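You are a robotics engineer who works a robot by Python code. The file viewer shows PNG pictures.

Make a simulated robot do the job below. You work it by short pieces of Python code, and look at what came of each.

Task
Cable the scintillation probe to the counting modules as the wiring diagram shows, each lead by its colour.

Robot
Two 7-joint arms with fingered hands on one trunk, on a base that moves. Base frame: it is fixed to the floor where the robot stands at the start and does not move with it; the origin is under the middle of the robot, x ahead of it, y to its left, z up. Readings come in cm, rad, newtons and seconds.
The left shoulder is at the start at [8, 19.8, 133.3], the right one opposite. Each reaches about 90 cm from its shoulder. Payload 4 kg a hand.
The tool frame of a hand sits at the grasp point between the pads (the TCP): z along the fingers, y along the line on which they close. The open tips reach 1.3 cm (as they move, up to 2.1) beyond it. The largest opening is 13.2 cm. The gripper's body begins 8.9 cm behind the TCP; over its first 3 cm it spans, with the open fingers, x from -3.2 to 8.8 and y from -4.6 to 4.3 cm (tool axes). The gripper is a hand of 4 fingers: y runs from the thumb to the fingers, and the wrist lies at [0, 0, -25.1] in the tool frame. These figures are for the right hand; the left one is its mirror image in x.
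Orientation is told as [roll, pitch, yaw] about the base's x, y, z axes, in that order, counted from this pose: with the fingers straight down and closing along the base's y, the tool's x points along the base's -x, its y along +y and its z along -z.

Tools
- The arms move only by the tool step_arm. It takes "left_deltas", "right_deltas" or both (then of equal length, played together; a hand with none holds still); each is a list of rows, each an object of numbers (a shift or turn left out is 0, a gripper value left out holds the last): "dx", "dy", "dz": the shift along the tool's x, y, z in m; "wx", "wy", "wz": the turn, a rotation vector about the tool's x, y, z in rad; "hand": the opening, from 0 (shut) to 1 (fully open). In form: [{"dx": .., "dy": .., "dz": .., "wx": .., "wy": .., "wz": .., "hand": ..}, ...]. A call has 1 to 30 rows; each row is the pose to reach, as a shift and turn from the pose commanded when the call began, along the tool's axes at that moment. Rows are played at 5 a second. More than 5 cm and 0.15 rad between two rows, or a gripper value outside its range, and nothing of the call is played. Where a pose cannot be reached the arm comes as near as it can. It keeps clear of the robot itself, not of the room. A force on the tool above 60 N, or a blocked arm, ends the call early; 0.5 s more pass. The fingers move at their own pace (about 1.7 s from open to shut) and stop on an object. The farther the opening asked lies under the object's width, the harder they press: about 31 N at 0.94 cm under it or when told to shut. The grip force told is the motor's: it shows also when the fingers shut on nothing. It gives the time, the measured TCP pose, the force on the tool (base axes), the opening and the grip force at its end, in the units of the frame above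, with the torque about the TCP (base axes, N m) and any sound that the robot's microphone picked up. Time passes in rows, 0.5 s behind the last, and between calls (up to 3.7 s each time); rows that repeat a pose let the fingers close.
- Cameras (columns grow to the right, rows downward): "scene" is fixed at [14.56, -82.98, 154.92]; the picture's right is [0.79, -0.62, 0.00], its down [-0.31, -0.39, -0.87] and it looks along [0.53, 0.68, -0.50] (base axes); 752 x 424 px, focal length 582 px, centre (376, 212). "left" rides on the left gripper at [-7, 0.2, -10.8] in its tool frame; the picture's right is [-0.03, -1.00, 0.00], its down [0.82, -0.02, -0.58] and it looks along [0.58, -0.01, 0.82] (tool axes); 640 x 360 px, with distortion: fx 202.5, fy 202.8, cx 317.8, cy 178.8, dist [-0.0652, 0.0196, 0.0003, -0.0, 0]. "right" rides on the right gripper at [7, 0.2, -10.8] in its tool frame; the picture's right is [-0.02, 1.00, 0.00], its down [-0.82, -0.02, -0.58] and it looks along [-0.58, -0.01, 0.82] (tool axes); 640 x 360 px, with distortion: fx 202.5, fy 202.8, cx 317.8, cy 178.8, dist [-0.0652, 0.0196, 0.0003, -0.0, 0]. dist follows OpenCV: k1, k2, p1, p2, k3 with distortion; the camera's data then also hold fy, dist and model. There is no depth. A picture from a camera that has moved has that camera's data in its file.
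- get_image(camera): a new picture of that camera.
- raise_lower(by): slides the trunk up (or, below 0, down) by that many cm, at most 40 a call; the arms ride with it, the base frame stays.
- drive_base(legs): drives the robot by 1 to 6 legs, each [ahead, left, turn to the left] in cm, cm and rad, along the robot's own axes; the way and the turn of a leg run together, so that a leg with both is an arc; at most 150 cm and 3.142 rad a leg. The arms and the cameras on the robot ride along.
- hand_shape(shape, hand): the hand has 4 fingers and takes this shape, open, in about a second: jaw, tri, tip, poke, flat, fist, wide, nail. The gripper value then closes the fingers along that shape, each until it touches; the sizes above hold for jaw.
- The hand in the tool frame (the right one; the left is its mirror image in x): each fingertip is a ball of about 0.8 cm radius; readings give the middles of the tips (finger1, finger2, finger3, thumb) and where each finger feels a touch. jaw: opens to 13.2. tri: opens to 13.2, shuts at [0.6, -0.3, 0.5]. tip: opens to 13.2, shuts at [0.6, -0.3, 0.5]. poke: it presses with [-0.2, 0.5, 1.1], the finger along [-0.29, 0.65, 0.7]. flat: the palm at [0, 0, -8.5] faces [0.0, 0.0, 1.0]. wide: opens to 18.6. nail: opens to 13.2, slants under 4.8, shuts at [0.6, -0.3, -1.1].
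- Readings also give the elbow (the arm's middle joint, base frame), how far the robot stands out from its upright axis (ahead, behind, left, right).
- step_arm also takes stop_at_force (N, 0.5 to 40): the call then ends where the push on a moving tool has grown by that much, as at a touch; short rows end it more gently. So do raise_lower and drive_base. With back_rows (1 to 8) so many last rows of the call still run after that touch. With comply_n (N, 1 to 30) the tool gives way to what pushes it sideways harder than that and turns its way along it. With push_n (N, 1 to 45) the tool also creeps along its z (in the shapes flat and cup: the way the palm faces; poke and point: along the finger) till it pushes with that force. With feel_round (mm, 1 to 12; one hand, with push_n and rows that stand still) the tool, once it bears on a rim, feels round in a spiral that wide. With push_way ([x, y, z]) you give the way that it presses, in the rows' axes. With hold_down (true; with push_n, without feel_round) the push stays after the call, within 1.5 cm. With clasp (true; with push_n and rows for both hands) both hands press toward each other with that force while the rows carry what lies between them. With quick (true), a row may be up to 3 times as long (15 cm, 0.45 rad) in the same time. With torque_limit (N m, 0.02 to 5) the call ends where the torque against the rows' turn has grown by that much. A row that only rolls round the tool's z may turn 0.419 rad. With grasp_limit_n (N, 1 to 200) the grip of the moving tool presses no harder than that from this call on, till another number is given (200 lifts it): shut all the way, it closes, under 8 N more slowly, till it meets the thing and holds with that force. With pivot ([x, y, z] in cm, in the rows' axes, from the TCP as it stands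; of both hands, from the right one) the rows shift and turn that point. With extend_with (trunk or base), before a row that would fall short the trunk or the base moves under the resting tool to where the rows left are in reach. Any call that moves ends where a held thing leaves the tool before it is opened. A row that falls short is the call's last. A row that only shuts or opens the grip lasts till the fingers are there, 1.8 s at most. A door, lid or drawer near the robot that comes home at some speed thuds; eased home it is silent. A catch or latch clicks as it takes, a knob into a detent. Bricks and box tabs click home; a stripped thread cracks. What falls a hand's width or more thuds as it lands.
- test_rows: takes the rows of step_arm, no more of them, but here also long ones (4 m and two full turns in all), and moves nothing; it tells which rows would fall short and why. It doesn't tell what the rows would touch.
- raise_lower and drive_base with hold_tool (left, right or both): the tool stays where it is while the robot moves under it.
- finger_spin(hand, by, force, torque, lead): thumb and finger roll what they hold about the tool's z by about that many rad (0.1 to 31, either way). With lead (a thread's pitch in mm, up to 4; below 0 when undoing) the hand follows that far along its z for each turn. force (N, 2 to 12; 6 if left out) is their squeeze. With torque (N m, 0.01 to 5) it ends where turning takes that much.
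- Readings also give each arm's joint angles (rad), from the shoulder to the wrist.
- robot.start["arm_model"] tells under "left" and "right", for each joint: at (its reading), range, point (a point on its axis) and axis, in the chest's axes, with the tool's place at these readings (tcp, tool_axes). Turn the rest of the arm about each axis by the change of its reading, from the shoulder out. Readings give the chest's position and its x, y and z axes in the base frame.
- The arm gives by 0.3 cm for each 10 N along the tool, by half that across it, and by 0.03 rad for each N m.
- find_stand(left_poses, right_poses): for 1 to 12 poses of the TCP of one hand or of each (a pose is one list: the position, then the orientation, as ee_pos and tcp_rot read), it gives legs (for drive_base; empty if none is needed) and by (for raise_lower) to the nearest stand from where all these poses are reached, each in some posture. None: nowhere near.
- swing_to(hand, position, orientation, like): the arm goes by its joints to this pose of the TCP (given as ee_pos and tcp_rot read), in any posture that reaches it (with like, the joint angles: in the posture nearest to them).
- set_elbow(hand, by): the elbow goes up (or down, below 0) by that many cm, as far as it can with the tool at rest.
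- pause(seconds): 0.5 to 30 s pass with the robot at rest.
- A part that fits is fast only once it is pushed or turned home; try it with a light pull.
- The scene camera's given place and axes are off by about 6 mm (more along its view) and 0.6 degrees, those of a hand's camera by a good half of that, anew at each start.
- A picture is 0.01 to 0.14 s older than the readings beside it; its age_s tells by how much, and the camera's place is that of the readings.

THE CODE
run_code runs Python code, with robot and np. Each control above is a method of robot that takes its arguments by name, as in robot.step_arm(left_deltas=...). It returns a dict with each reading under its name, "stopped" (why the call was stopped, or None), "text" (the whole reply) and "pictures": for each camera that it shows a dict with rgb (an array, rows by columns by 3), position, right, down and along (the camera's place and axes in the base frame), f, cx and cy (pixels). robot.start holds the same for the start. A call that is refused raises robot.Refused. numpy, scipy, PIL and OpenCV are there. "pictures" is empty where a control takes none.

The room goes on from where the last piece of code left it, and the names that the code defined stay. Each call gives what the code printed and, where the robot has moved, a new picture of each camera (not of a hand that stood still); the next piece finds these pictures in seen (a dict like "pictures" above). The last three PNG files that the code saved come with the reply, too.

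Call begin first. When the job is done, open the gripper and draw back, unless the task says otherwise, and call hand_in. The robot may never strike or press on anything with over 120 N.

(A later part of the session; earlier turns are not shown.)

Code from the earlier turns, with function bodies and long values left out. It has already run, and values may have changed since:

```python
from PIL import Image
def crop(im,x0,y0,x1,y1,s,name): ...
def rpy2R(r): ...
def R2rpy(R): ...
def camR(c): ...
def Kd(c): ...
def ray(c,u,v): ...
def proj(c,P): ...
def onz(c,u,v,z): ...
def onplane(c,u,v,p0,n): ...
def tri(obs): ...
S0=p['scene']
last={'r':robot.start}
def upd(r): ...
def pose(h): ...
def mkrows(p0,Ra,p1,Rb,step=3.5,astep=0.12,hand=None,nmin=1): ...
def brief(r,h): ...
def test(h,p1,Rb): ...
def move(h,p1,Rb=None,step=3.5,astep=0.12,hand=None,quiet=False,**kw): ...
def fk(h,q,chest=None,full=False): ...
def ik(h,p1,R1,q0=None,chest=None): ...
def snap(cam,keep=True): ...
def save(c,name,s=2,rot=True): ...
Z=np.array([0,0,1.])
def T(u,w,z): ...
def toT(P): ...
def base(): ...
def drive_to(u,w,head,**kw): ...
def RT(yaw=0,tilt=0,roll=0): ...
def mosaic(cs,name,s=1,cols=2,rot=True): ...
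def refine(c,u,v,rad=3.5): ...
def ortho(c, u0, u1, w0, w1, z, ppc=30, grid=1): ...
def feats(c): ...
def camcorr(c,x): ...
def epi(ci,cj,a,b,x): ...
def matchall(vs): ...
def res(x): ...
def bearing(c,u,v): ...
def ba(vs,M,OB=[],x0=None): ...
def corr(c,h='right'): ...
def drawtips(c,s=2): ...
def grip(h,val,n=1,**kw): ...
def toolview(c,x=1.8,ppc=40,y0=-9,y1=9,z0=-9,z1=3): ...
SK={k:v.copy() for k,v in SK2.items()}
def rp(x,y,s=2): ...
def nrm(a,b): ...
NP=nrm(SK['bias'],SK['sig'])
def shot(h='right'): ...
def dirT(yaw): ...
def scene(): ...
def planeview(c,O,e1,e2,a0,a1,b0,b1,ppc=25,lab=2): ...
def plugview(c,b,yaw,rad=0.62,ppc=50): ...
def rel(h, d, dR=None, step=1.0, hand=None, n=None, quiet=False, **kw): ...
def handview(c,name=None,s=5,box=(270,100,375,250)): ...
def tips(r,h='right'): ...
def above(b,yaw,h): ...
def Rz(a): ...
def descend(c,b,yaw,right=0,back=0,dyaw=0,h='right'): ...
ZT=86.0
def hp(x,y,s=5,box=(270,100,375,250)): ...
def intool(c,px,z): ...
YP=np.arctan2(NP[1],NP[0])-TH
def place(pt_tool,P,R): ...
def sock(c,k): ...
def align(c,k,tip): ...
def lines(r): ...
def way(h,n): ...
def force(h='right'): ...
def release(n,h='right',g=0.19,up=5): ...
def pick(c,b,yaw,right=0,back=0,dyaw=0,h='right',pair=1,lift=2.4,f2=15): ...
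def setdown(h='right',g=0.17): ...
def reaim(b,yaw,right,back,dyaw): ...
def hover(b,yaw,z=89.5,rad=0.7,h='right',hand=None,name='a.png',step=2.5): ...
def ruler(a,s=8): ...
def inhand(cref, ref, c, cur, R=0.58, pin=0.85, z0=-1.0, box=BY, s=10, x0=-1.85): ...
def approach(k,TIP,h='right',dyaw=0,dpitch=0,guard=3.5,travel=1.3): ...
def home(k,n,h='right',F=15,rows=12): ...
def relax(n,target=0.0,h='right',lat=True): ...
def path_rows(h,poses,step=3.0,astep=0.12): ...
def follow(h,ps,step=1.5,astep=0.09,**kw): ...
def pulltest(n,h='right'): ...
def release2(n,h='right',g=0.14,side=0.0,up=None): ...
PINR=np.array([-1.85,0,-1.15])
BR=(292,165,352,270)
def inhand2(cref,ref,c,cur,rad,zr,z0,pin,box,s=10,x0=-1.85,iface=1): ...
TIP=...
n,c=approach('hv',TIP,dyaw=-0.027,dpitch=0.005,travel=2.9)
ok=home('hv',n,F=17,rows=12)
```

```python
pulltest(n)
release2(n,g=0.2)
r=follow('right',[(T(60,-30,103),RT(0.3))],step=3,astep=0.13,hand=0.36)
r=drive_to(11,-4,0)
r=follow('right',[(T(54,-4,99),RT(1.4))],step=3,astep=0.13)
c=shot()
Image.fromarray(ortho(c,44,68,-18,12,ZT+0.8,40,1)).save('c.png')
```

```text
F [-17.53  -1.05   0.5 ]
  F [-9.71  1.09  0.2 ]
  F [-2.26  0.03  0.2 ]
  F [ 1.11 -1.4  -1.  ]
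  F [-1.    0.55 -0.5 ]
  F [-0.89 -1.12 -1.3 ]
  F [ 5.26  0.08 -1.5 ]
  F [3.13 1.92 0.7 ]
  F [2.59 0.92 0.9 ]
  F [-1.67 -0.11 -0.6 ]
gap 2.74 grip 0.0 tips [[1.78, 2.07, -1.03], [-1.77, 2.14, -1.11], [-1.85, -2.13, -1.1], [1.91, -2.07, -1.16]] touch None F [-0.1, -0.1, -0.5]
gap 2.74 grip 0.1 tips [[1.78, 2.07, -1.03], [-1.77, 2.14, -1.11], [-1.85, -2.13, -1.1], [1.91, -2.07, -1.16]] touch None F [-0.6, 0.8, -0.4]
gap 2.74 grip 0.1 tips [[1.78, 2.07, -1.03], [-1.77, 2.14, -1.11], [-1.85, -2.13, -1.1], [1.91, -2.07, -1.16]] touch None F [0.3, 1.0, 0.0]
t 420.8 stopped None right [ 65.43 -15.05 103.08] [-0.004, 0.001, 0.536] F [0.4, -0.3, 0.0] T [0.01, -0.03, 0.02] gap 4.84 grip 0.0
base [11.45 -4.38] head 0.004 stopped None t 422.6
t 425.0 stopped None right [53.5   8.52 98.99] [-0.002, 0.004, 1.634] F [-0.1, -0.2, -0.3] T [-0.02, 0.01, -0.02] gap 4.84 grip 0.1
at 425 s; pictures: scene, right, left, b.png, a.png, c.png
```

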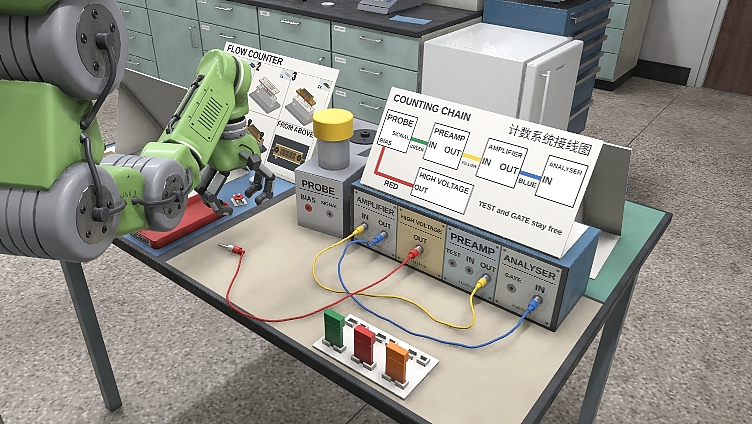

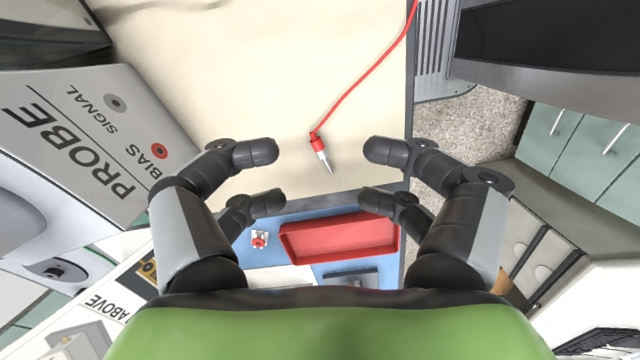

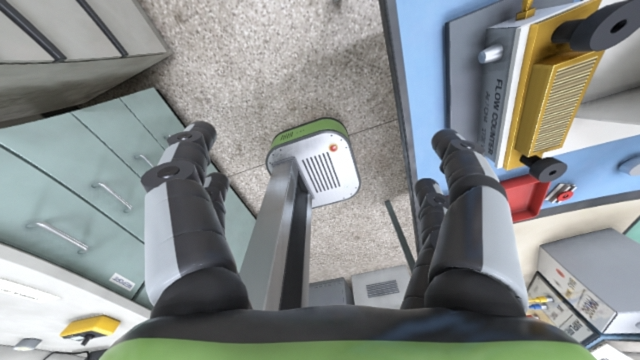

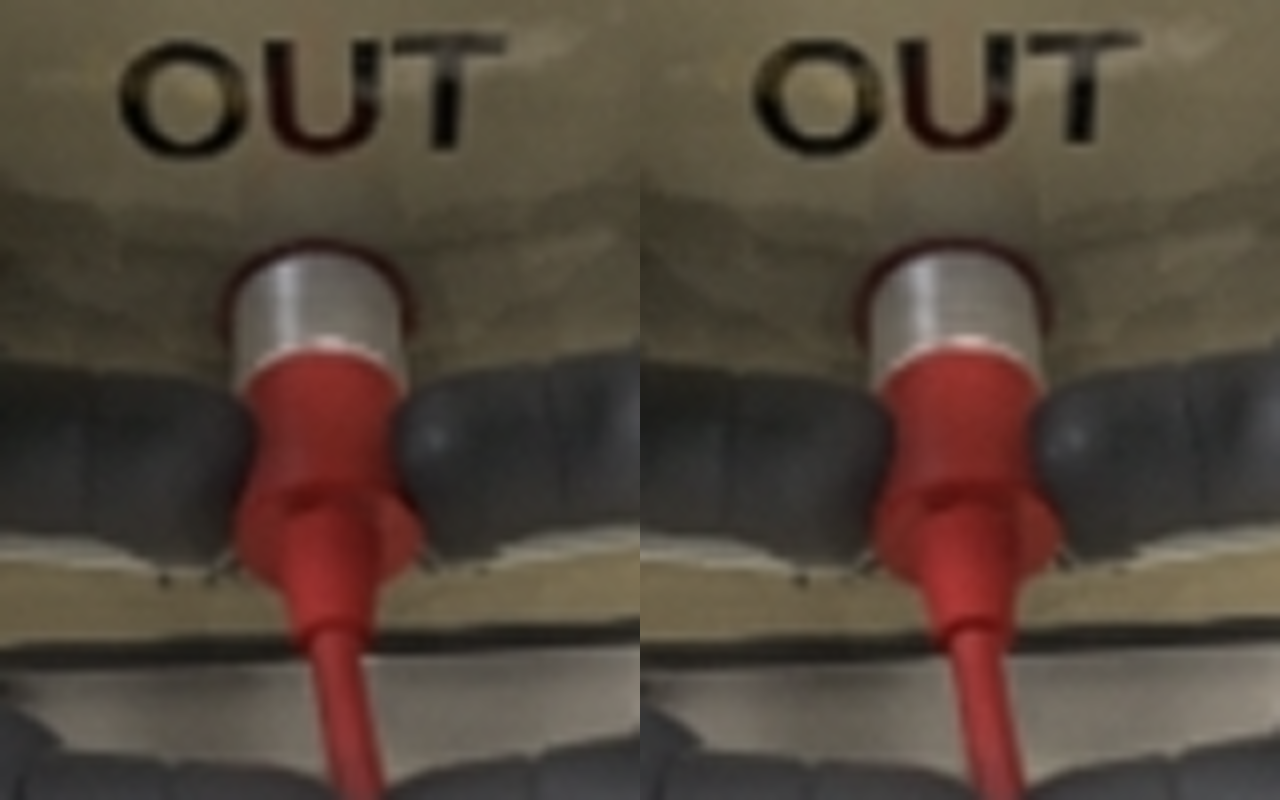

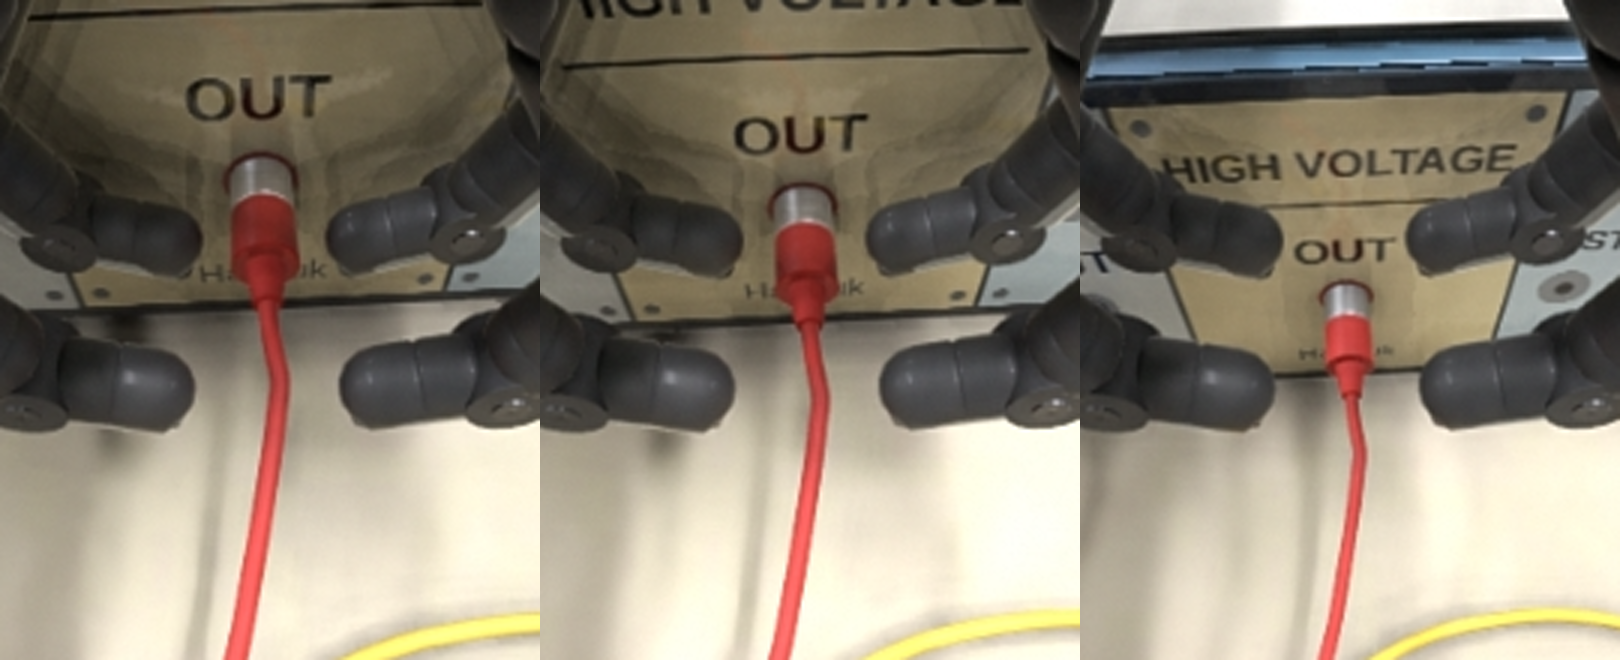

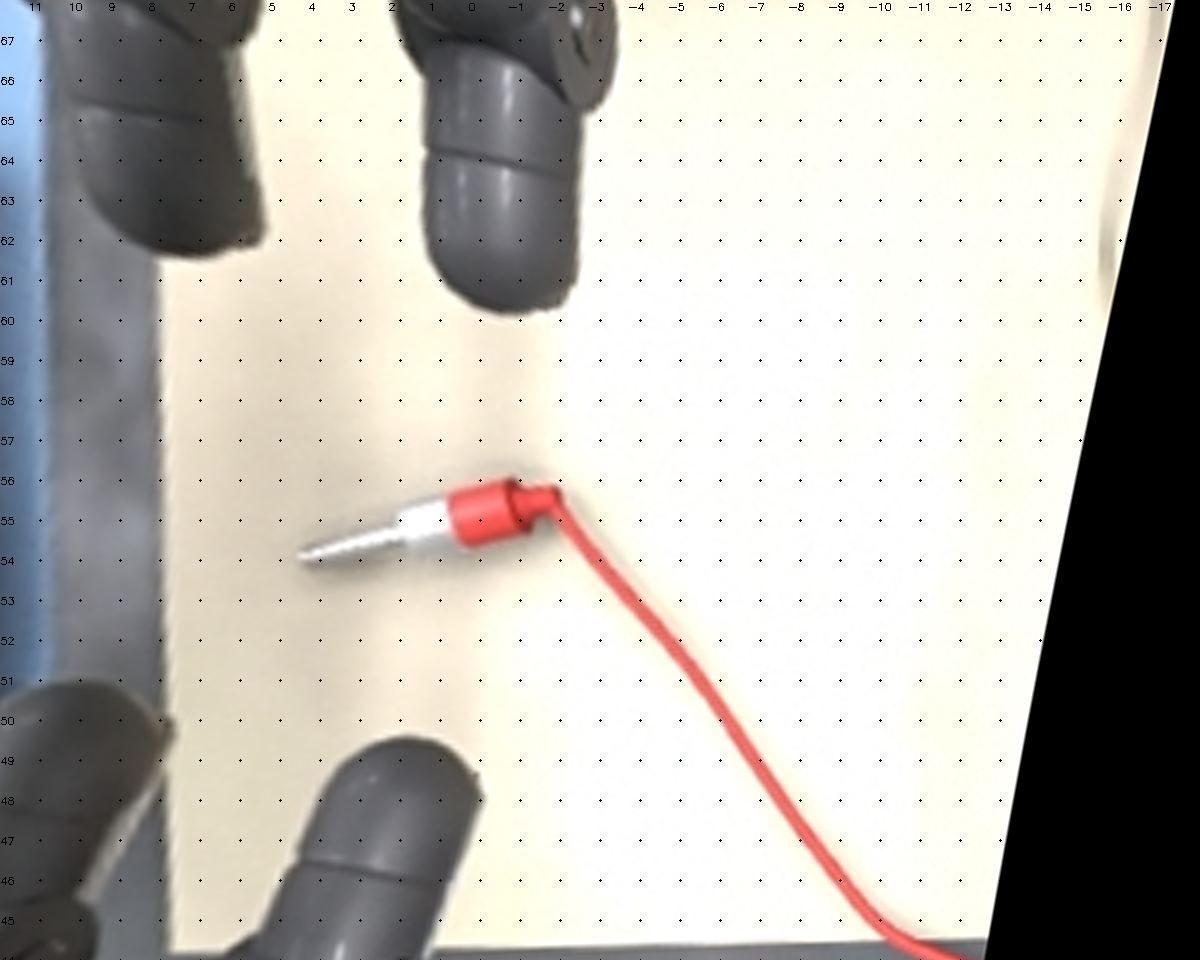

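```python
b=(55.22,-0.35);yaw=1.80
c=hover(b,yaw,rad=0.8,hand=0.18)
```

```text
t 426.2 stopped None right [54.41 11.09 89.44] [0.004, -0.005, 2.038] F [-0.3, -0.7, 0.0] T [0.01, 0.02, -0.01] gap 2.35 grip 0.0
at 426 s; pictures: scene, right, a.png
```

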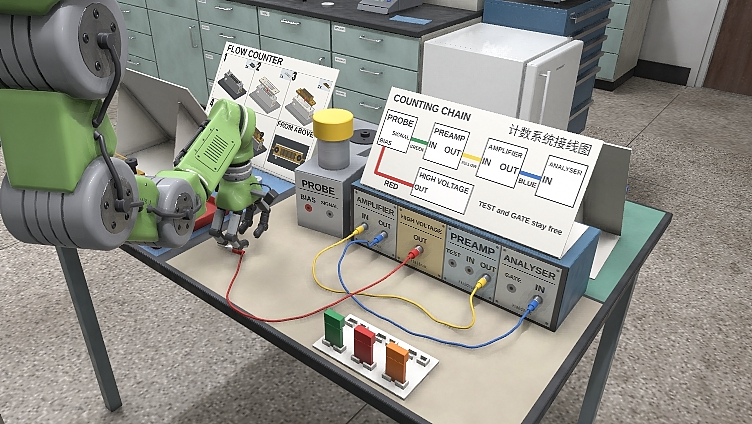

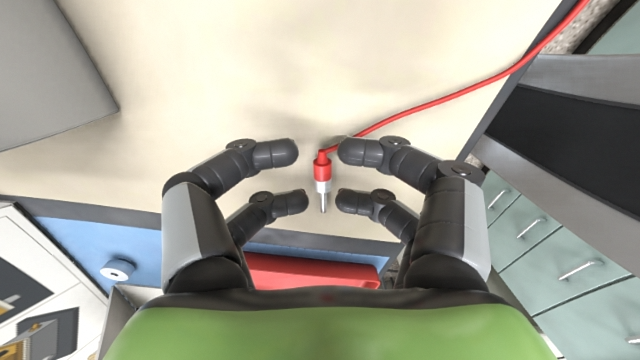

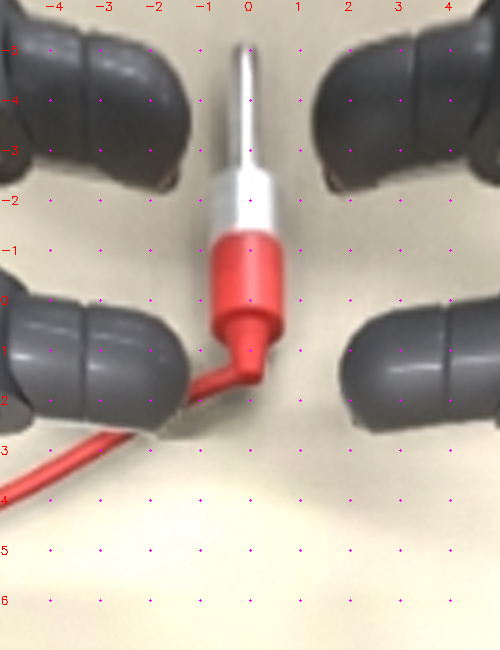

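```python
r=grip('right',0.195,2); tips(r)
cA,c=pick(c,b,yaw,-0.05,0.0,0.01,f2=15)
```

```text
gap 2.48 grip 0.1 tips [[1.88, 1.98, -1.06], [-1.81, 1.98, -1.09], [-1.73, -2.12, -1.07], [1.91, -2.13, -0.94]] touch None F [0.6, -1.1, -0.6]
down 85.75
gap 2.56 grip 0.1 tips [[1.83, 2.15, -1.17], [-1.73, 2.05, -1.17], [-1.73, -2.12, -1.07], [1.93, -1.97, -1.08]] touch None F [-1.0, -0.2, -0.4]
shut 85.7
gap 0.42 grip 5.0 tips [[1.8, 0.39, -1.21], [-1.81, 1.41, -1.17], [-1.87, -1.27, -1.13], [1.87, -0.7, -1.15]] touch [None, [-1.77, 0.77, -1.15], [-1.8, -0.73, -1.13], None] F [0.4, 1.2, 3.1]
  >> stopped in row 3 (right hand): the held thing left the tool; the commanded pose is now the measured one
gap 0.39 grip 4.8 tips [[1.76, 0.41, -1.05], [-1.81, 1.41, -1.17], [-1.87, -1.27, -1.13], [1.93, -0.75, -1.05]] touch [None, [-1.71, 0.81, -1.18], [-1.83, -0.75, -1.1], None] F [0.4, 1.5, -0.9]
gap 0.25 grip 15.0 tips [[1.8, 0.38, -1.12], [-1.8, 1.27, -1.2], [-1.83, -1.15, -1.25], [1.89, -0.7, -1.22]] touch [None, [-1.8, 0.77, -1.26], [-1.85, -0.7, -1.14], None] F [0.6, 0.3, 0.2]
at 434 s; pictures: scene, right, a.png
```

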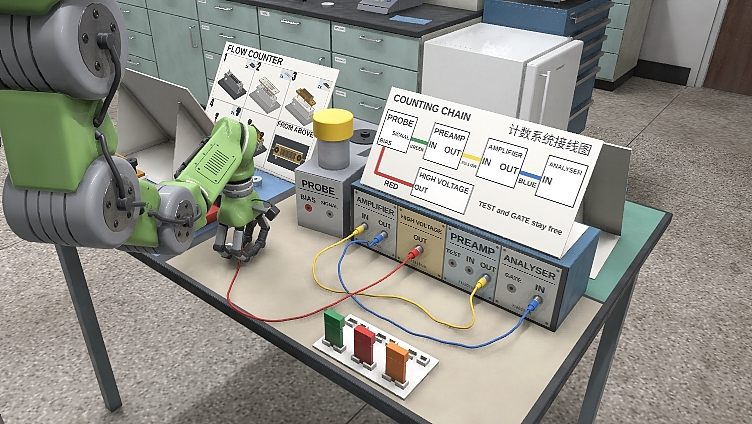

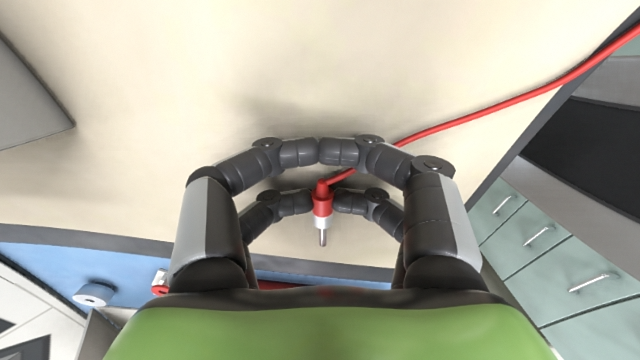

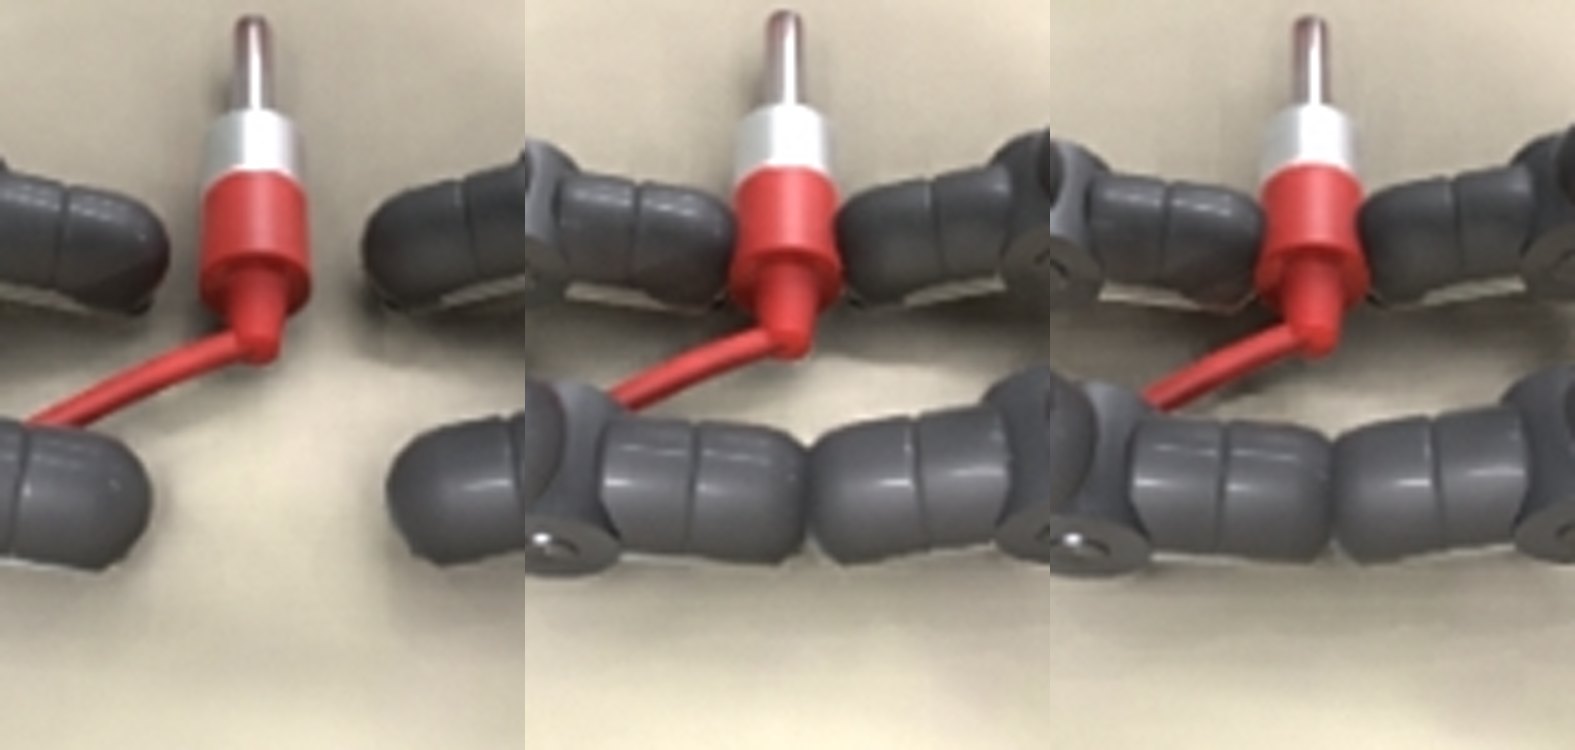

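```python
print(pose('right')[0])
r=rel('right',3*Z,step=0.8); lines(r); tips(r)
if r.get('right_touch') and r['right_touch'][1] is not None:
    r=grip('right',0.0,2,grasp_limit_n=22)
    ps=[(place(PINR,T(*p_),RT(y)),RT(y)) for p_,y in [((58,-2,92.5),1.4),((62,-5,92),0.7)]]+[(place(PINR,SK['bias']-7.0*NP,RT(YP,0.02)),RT(YP,0.02))]
    r=follow('right',ps); tips(r)
c=shot(); Image.fromarray(np.hstack([handview(cA,None,10,BR),handview(c,None,10,BR)])).save('a.png')
```

```text
[54.59 10.9  86.05]
t 434.9 stopped None right [54.46 10.83 89.11] [-0.003, -0.007, 2.043] F [0.1, -0.1, -0.3] T [0.02, 0.0, -0.03] gap 0.25 grip 14.9
   > right_touch: [-, [-1.78, 0.85, -1.2], [-1.74, -0.65, -1.27], -]
   table frame [55.48 -2.15 89.11] F [ 0.07 -0.12 -0.3 ]
gap 0.25 grip 14.9 tips [[1.8, 0.38, -1.12], [-1.8, 1.27, -1.2], [-1.83, -1.15, -1.25], [1.89, -0.7, -1.22]] touch [None, [-1.78, 0.85, -1.2], [-1.74, -0.65, -1.27], None] F [0.1, -0.1, -0.3]
t 440.4 stopped None right [62.56  8.11 90.36] [0.001, -0.02, 0.431] F [0.6, 0.2, -0.3] T [0.02, -0.02, 0.02] gap 0.24 grip 21.6
   > right_touch: [-, [-1.76, 0.78, -1.22], [-1.8, -0.69, -1.19], -]
gap 0.24 grip 21.6 tips [[1.8, 0.38, -1.12], [-1.8, 1.25, -1.07], [-1.83, -1.15, -1.25], [1.92, -0.52, -1.16]] touch [None, [-1.76, 0.78, -1.22], [-1.8, -0.69, -1.19], None] F [0.6, 0.2, -0.3]
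at 440 s; pictures: scene, right, a.png
```

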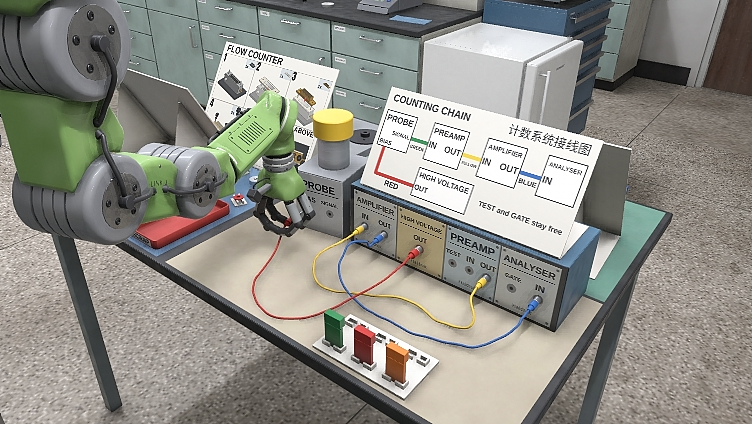

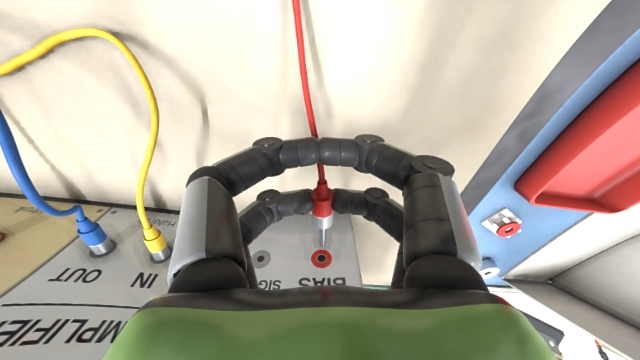

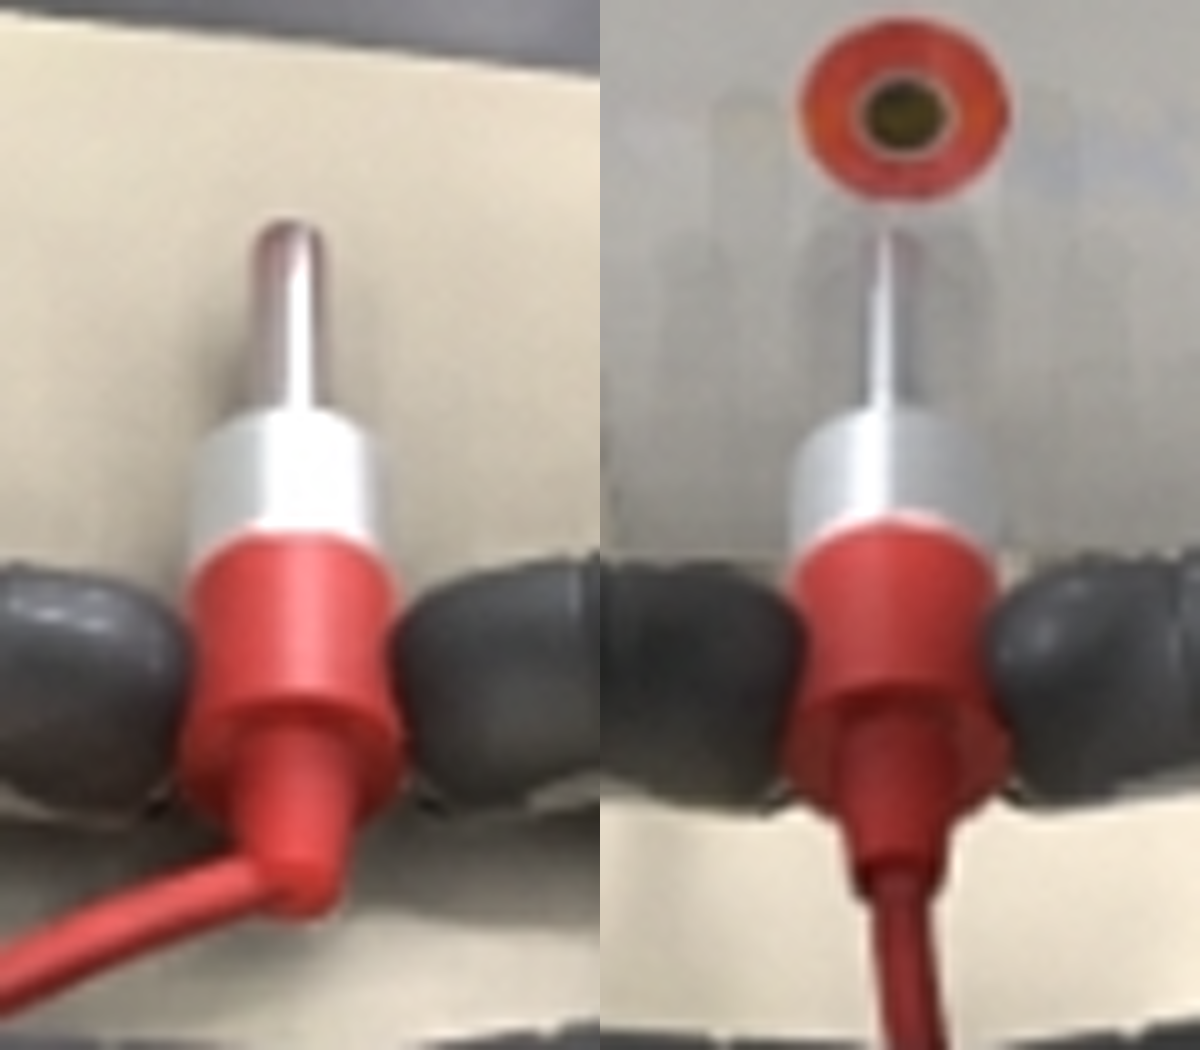

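```python
ref=[(289,220),(290,407),(291,533),(294,703),(298,865)];cur=[(290,228),(292,405),(294,523),(298,688),(302,862)]
TIP,dl,yw=inhand2(cA,ref,c,cur,[0.28,0.72,0.72,0.72,0.3],-1.12,-1.21,2.8,BR)
n,c=approach('bias',TIP,dyaw=-yw,dpitch=float(np.clip(-dl-0.02,0,0.04)),travel=2.9); print('torque',toT(last['r']['right_wrist_torque']))
```

```text
ref x [-6.62 -3.89 -2.66 -1.19 -0.27] slip -0.04 pitch(up) -0.028 y 0.01 yaw(left) 0.004 tip [-6.65  0.03 -1.08] res [ 0.05  0.13 -0.04  0.03 -0.07 -0.41  0.01 -0.5   0.05  0.69]
socket [71.34 -4.83 91.29] vs map [-0.03  0.18 -0.13] | tip->socket ahead 2.24 left -0.11 up -0.18 tcp diff [-0.11  0.21 -0.1 ]
socket [71.36 -4.94 91.5 ] vs map [-0.01  0.06  0.08] | tip->socket ahead 0.70 left 0.05 up -0.03 tcp diff [ 0.02  0.11 -0.  ]
  >> stopped in row 15 (right hand): the force on the tool changed by as much as was asked; the commanded pose now lies on the row's line, as far along as the tool got
gap 0.24 grip 22.0 tips [[1.8, 0.38, -1.12], [-1.8, 1.25, -1.07], [-1.83, -1.15, -1.25], [1.92, -0.52, -1.16]] touch [None, [-1.85, 0.81, -1.25], [-1.74, -0.69, -1.28], None] F [-1.2, -0.5, -0.1]
tip rel socket [0.86 0.44 0.17] depth 0.93
torque [ 0.01 -0.01 -0.01]
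at 446 s; pictures: scene, right, a.png
```

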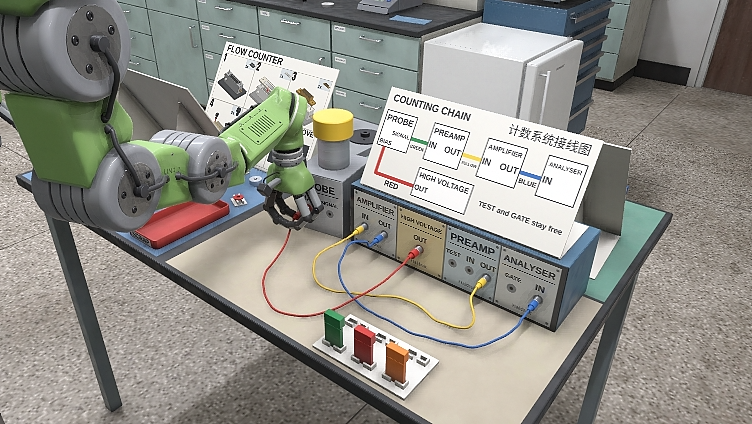

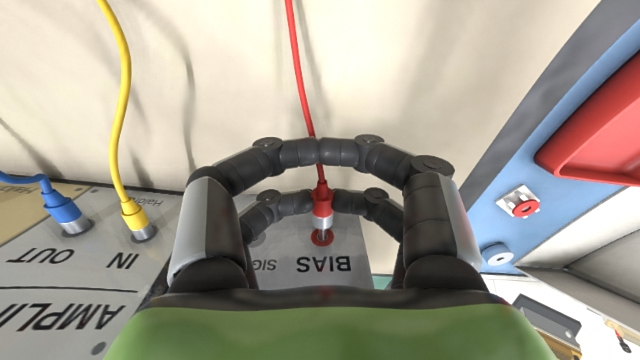

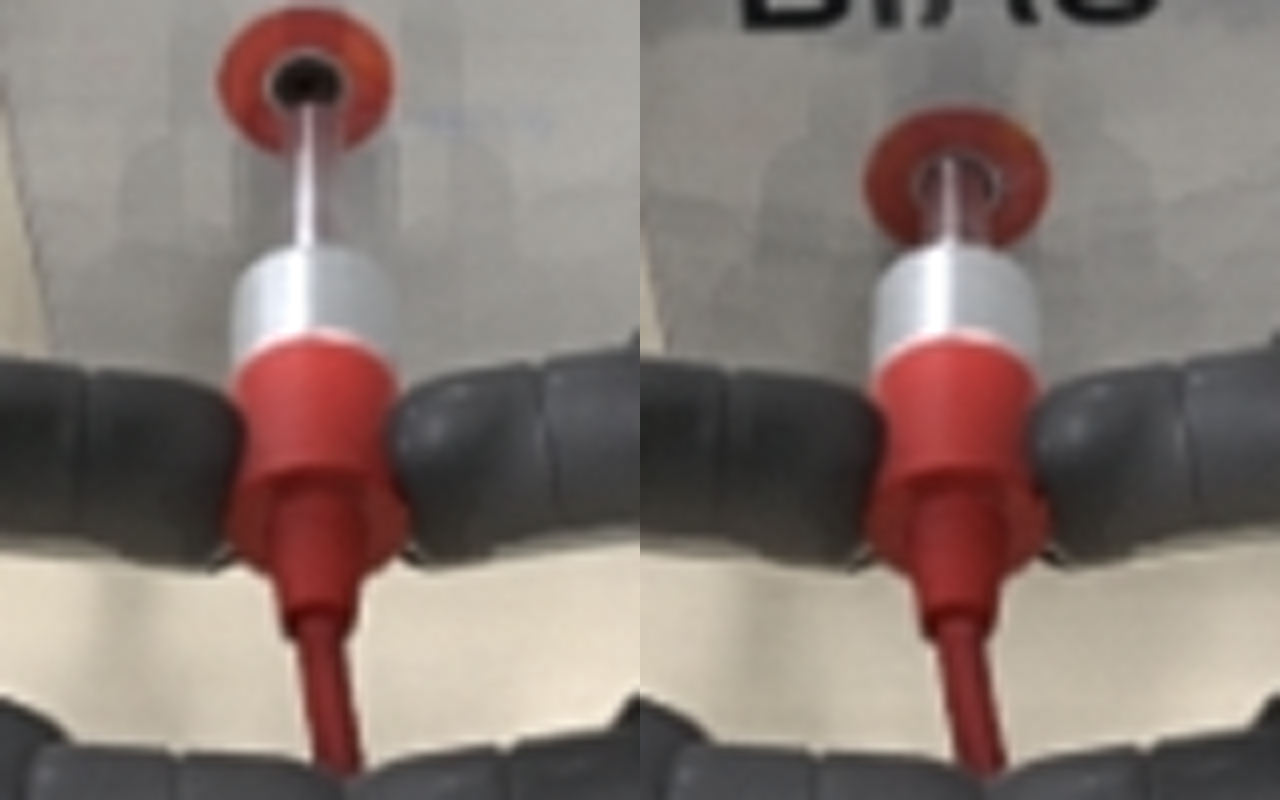

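```python
def capxy(s):
    a=s['rgb'][100:150,305:365].astype(float); m=(a[...,0]>170)&(a[...,1]>140)&(a[...,2]<110); yy,xx=np.nonzero(m)
    return round(xx.mean()+305,2),round(yy.mean()+100,2),xx.max()+305,len(xx)
r=grip('right',0.0,1,grasp_limit_n=26)
print(capxy(S0),capxy(scene()))
ok=home('bias',n,F=14,rows=14); print(ok,'torque',toT(last['r']['right_wrist_torque']),toT(last['r']['right_contact_force']))
print(capxy(scene()))
```

```text
(np.float64(338.16), np.float64(129.76), np.int64(352), 489) (np.float64(339.04), np.float64(129.6), np.int64(352), 452)
gap 0.18 grip 26.2 tips [[1.86, 0.24, -1.21], [-1.8, 1.25, -1.07], [-1.83, -1.15, -1.25], [1.92, -0.52, -1.16]] touch [None, [-1.74, 0.74, -1.14], [-1.82, -0.69, -1.21], None] F [-8.5, -3.5, -0.7]
tip rel socket [2.07 0.4  0.02] depth 2.11
False torque [ 0.03 -0.12  0.03] [-9.08 -1.42 -0.7 ]
(np.float64(339.54), np.float64(129.91), np.int64(352), 441)
at 450 s; pictures: scene, right, b.png
```

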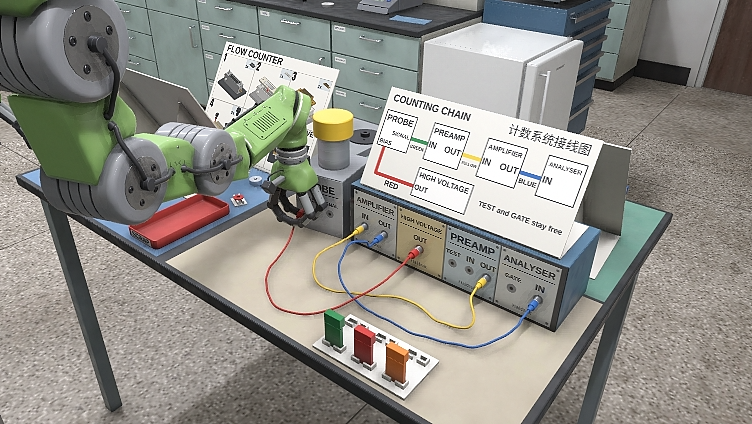

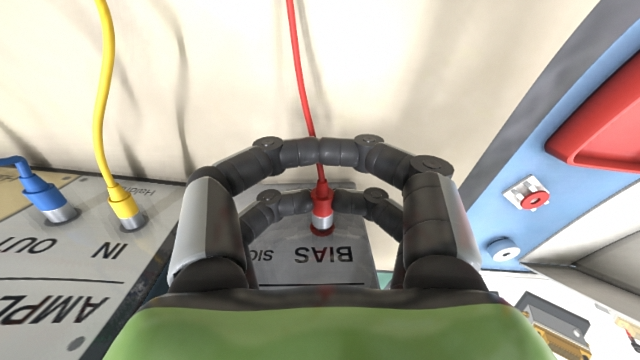

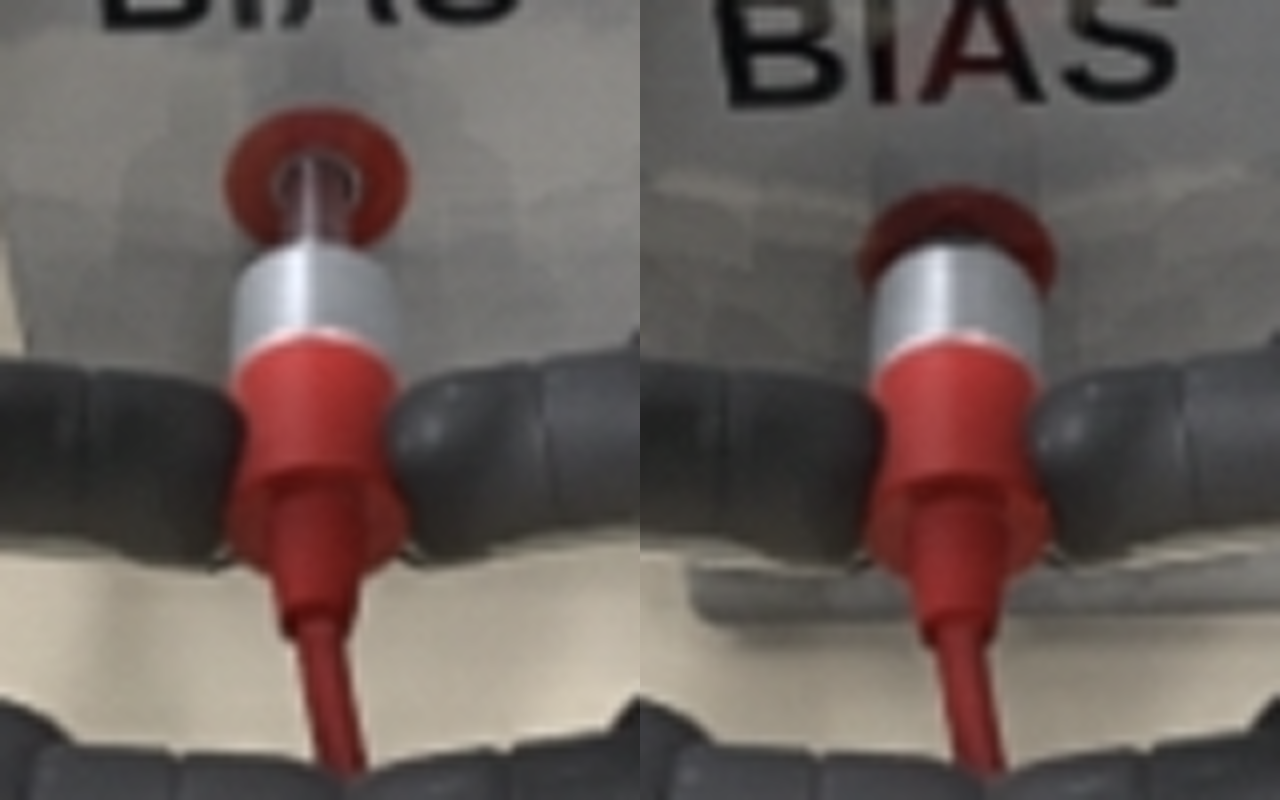

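```python
ok=home('bias',n,F=16,rows=13); print(ok,'torque',toT(last['r']['right_wrist_torque']),toT(last['r']['right_contact_force']))
print(capxy(scene()))
```

```text
>> heard: snap
gap 0.18 grip 26.1 tips [[1.86, 0.24, -1.21], [-1.8, 1.25, -1.07], [-1.83, -1.15, -1.25], [1.92, -0.52, -1.16]] touch [None, [-1.75, 0.65, -1.23], [-1.79, -0.69, -1.24], None] F [-13.7, -7.5, 0.7]
tip rel socket [2.72 0.57 0.06] depth 2.78
True torque [ 0.08 -0.22  0.  ] [-15.07  -4.1    0.7 ]
(np.float64(339.94), np.float64(130.06), np.int64(352), 431)
at 452 s; pictures: scene, right, b.png
```

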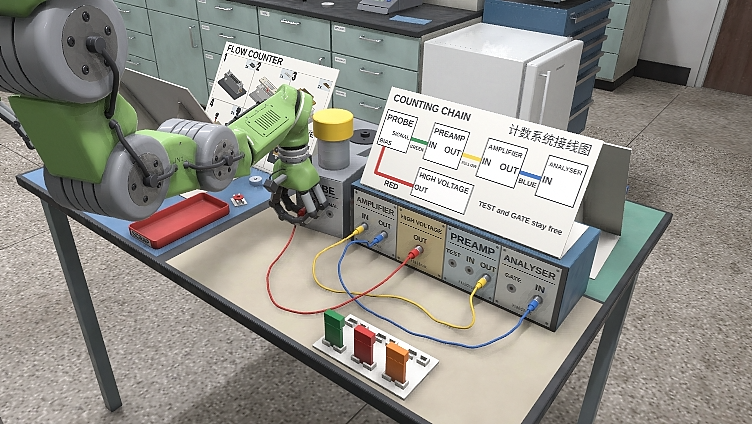

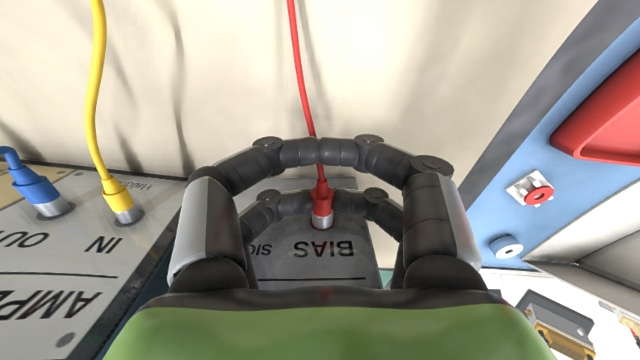

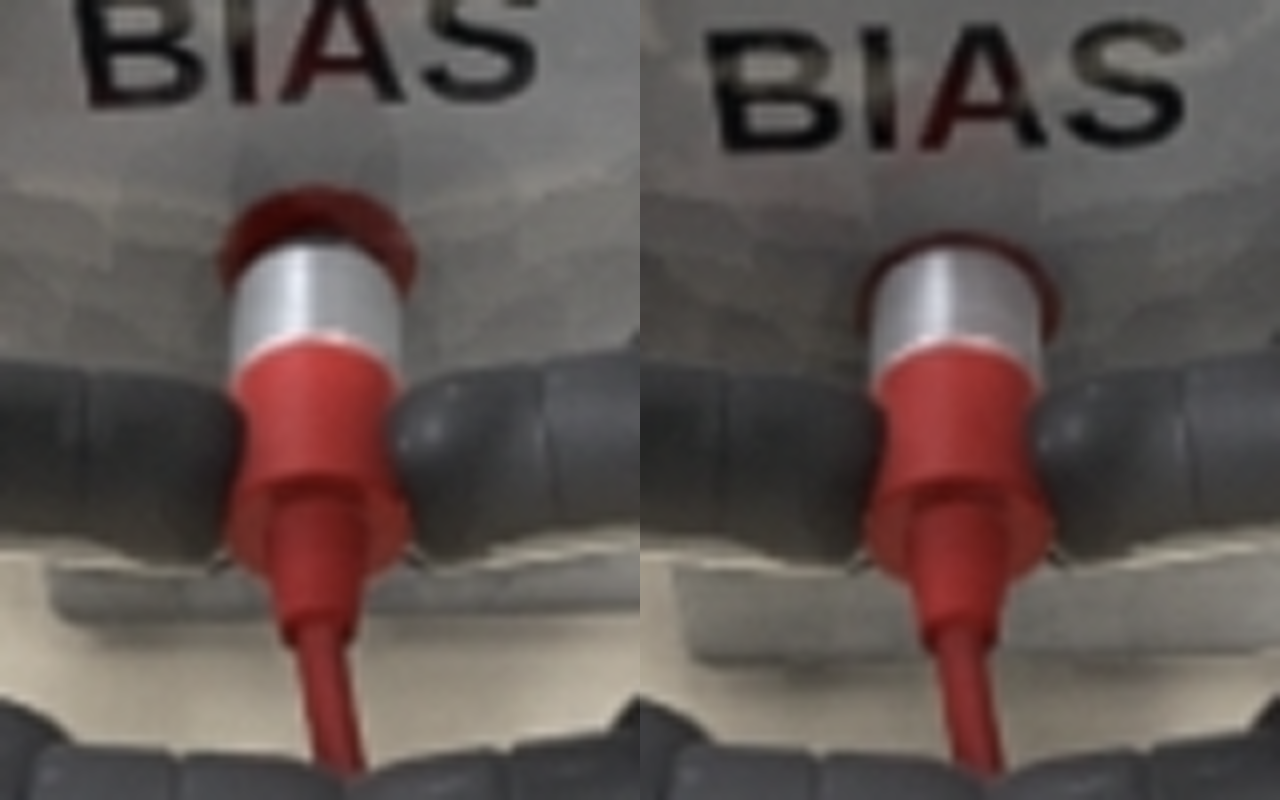

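```python
pulltest(n)
up=Z-0.35*n
release2(n,g=0.2,up=up)
r=follow('right',[(T(60,-10,100),RT(0.1)),(T(52,-18,110),RT(0,0.3))],step=3,astep=0.13,hand=0.36)
```

```text
F [-16.12  -3.75   1.7 ]
  F [-7.31 -1.75 -0.4 ]
  F [-2.22 -1.11 -2.6 ]
  F [ 1.14  0.45 -1.6 ]
  F [-0.94 -0.91 -1.1 ]
  F [2.11 0.22 1.3 ]
  F [2.03 0.75 0.3 ]
  F [1.74 0.82 1.  ]
  F [-3.11  0.33  1.2 ]
gap 2.68 grip 0.1 tips [[1.74, 2.14, -1.12], [-1.73, 2.17, -1.11], [-1.84, -2.06, -1.07], [1.86, -2.04, -1.04]] touch None F [-0.8, -0.6, 0.2]
gap 2.68 grip 0.1 tips [[1.74, 2.14, -1.12], [-1.73, 2.17, -1.11], [-1.84, -2.06, -1.07], [1.86, -2.04, -1.04]] touch None F [-0.2, -0.6, -0.2]
gap 2.68 grip 0.1 tips [[1.74, 2.14, -1.12], [-1.73, 2.17, -1.11], [-1.84, -2.06, -1.07], [1.86, -2.04, -1.04]] touch None F [0.5, -0.3, -0.2]
t 469.9 stopped None right [ 54.66  -5.39 109.97] [-0.006, -0.296, 0.239] F [0.0, 0.7, 0.1] T [0.02, -0.01, -0.03] gap 4.85 grip 0.1
at 470 s; pictures: scene, right, b.png, a.png
```

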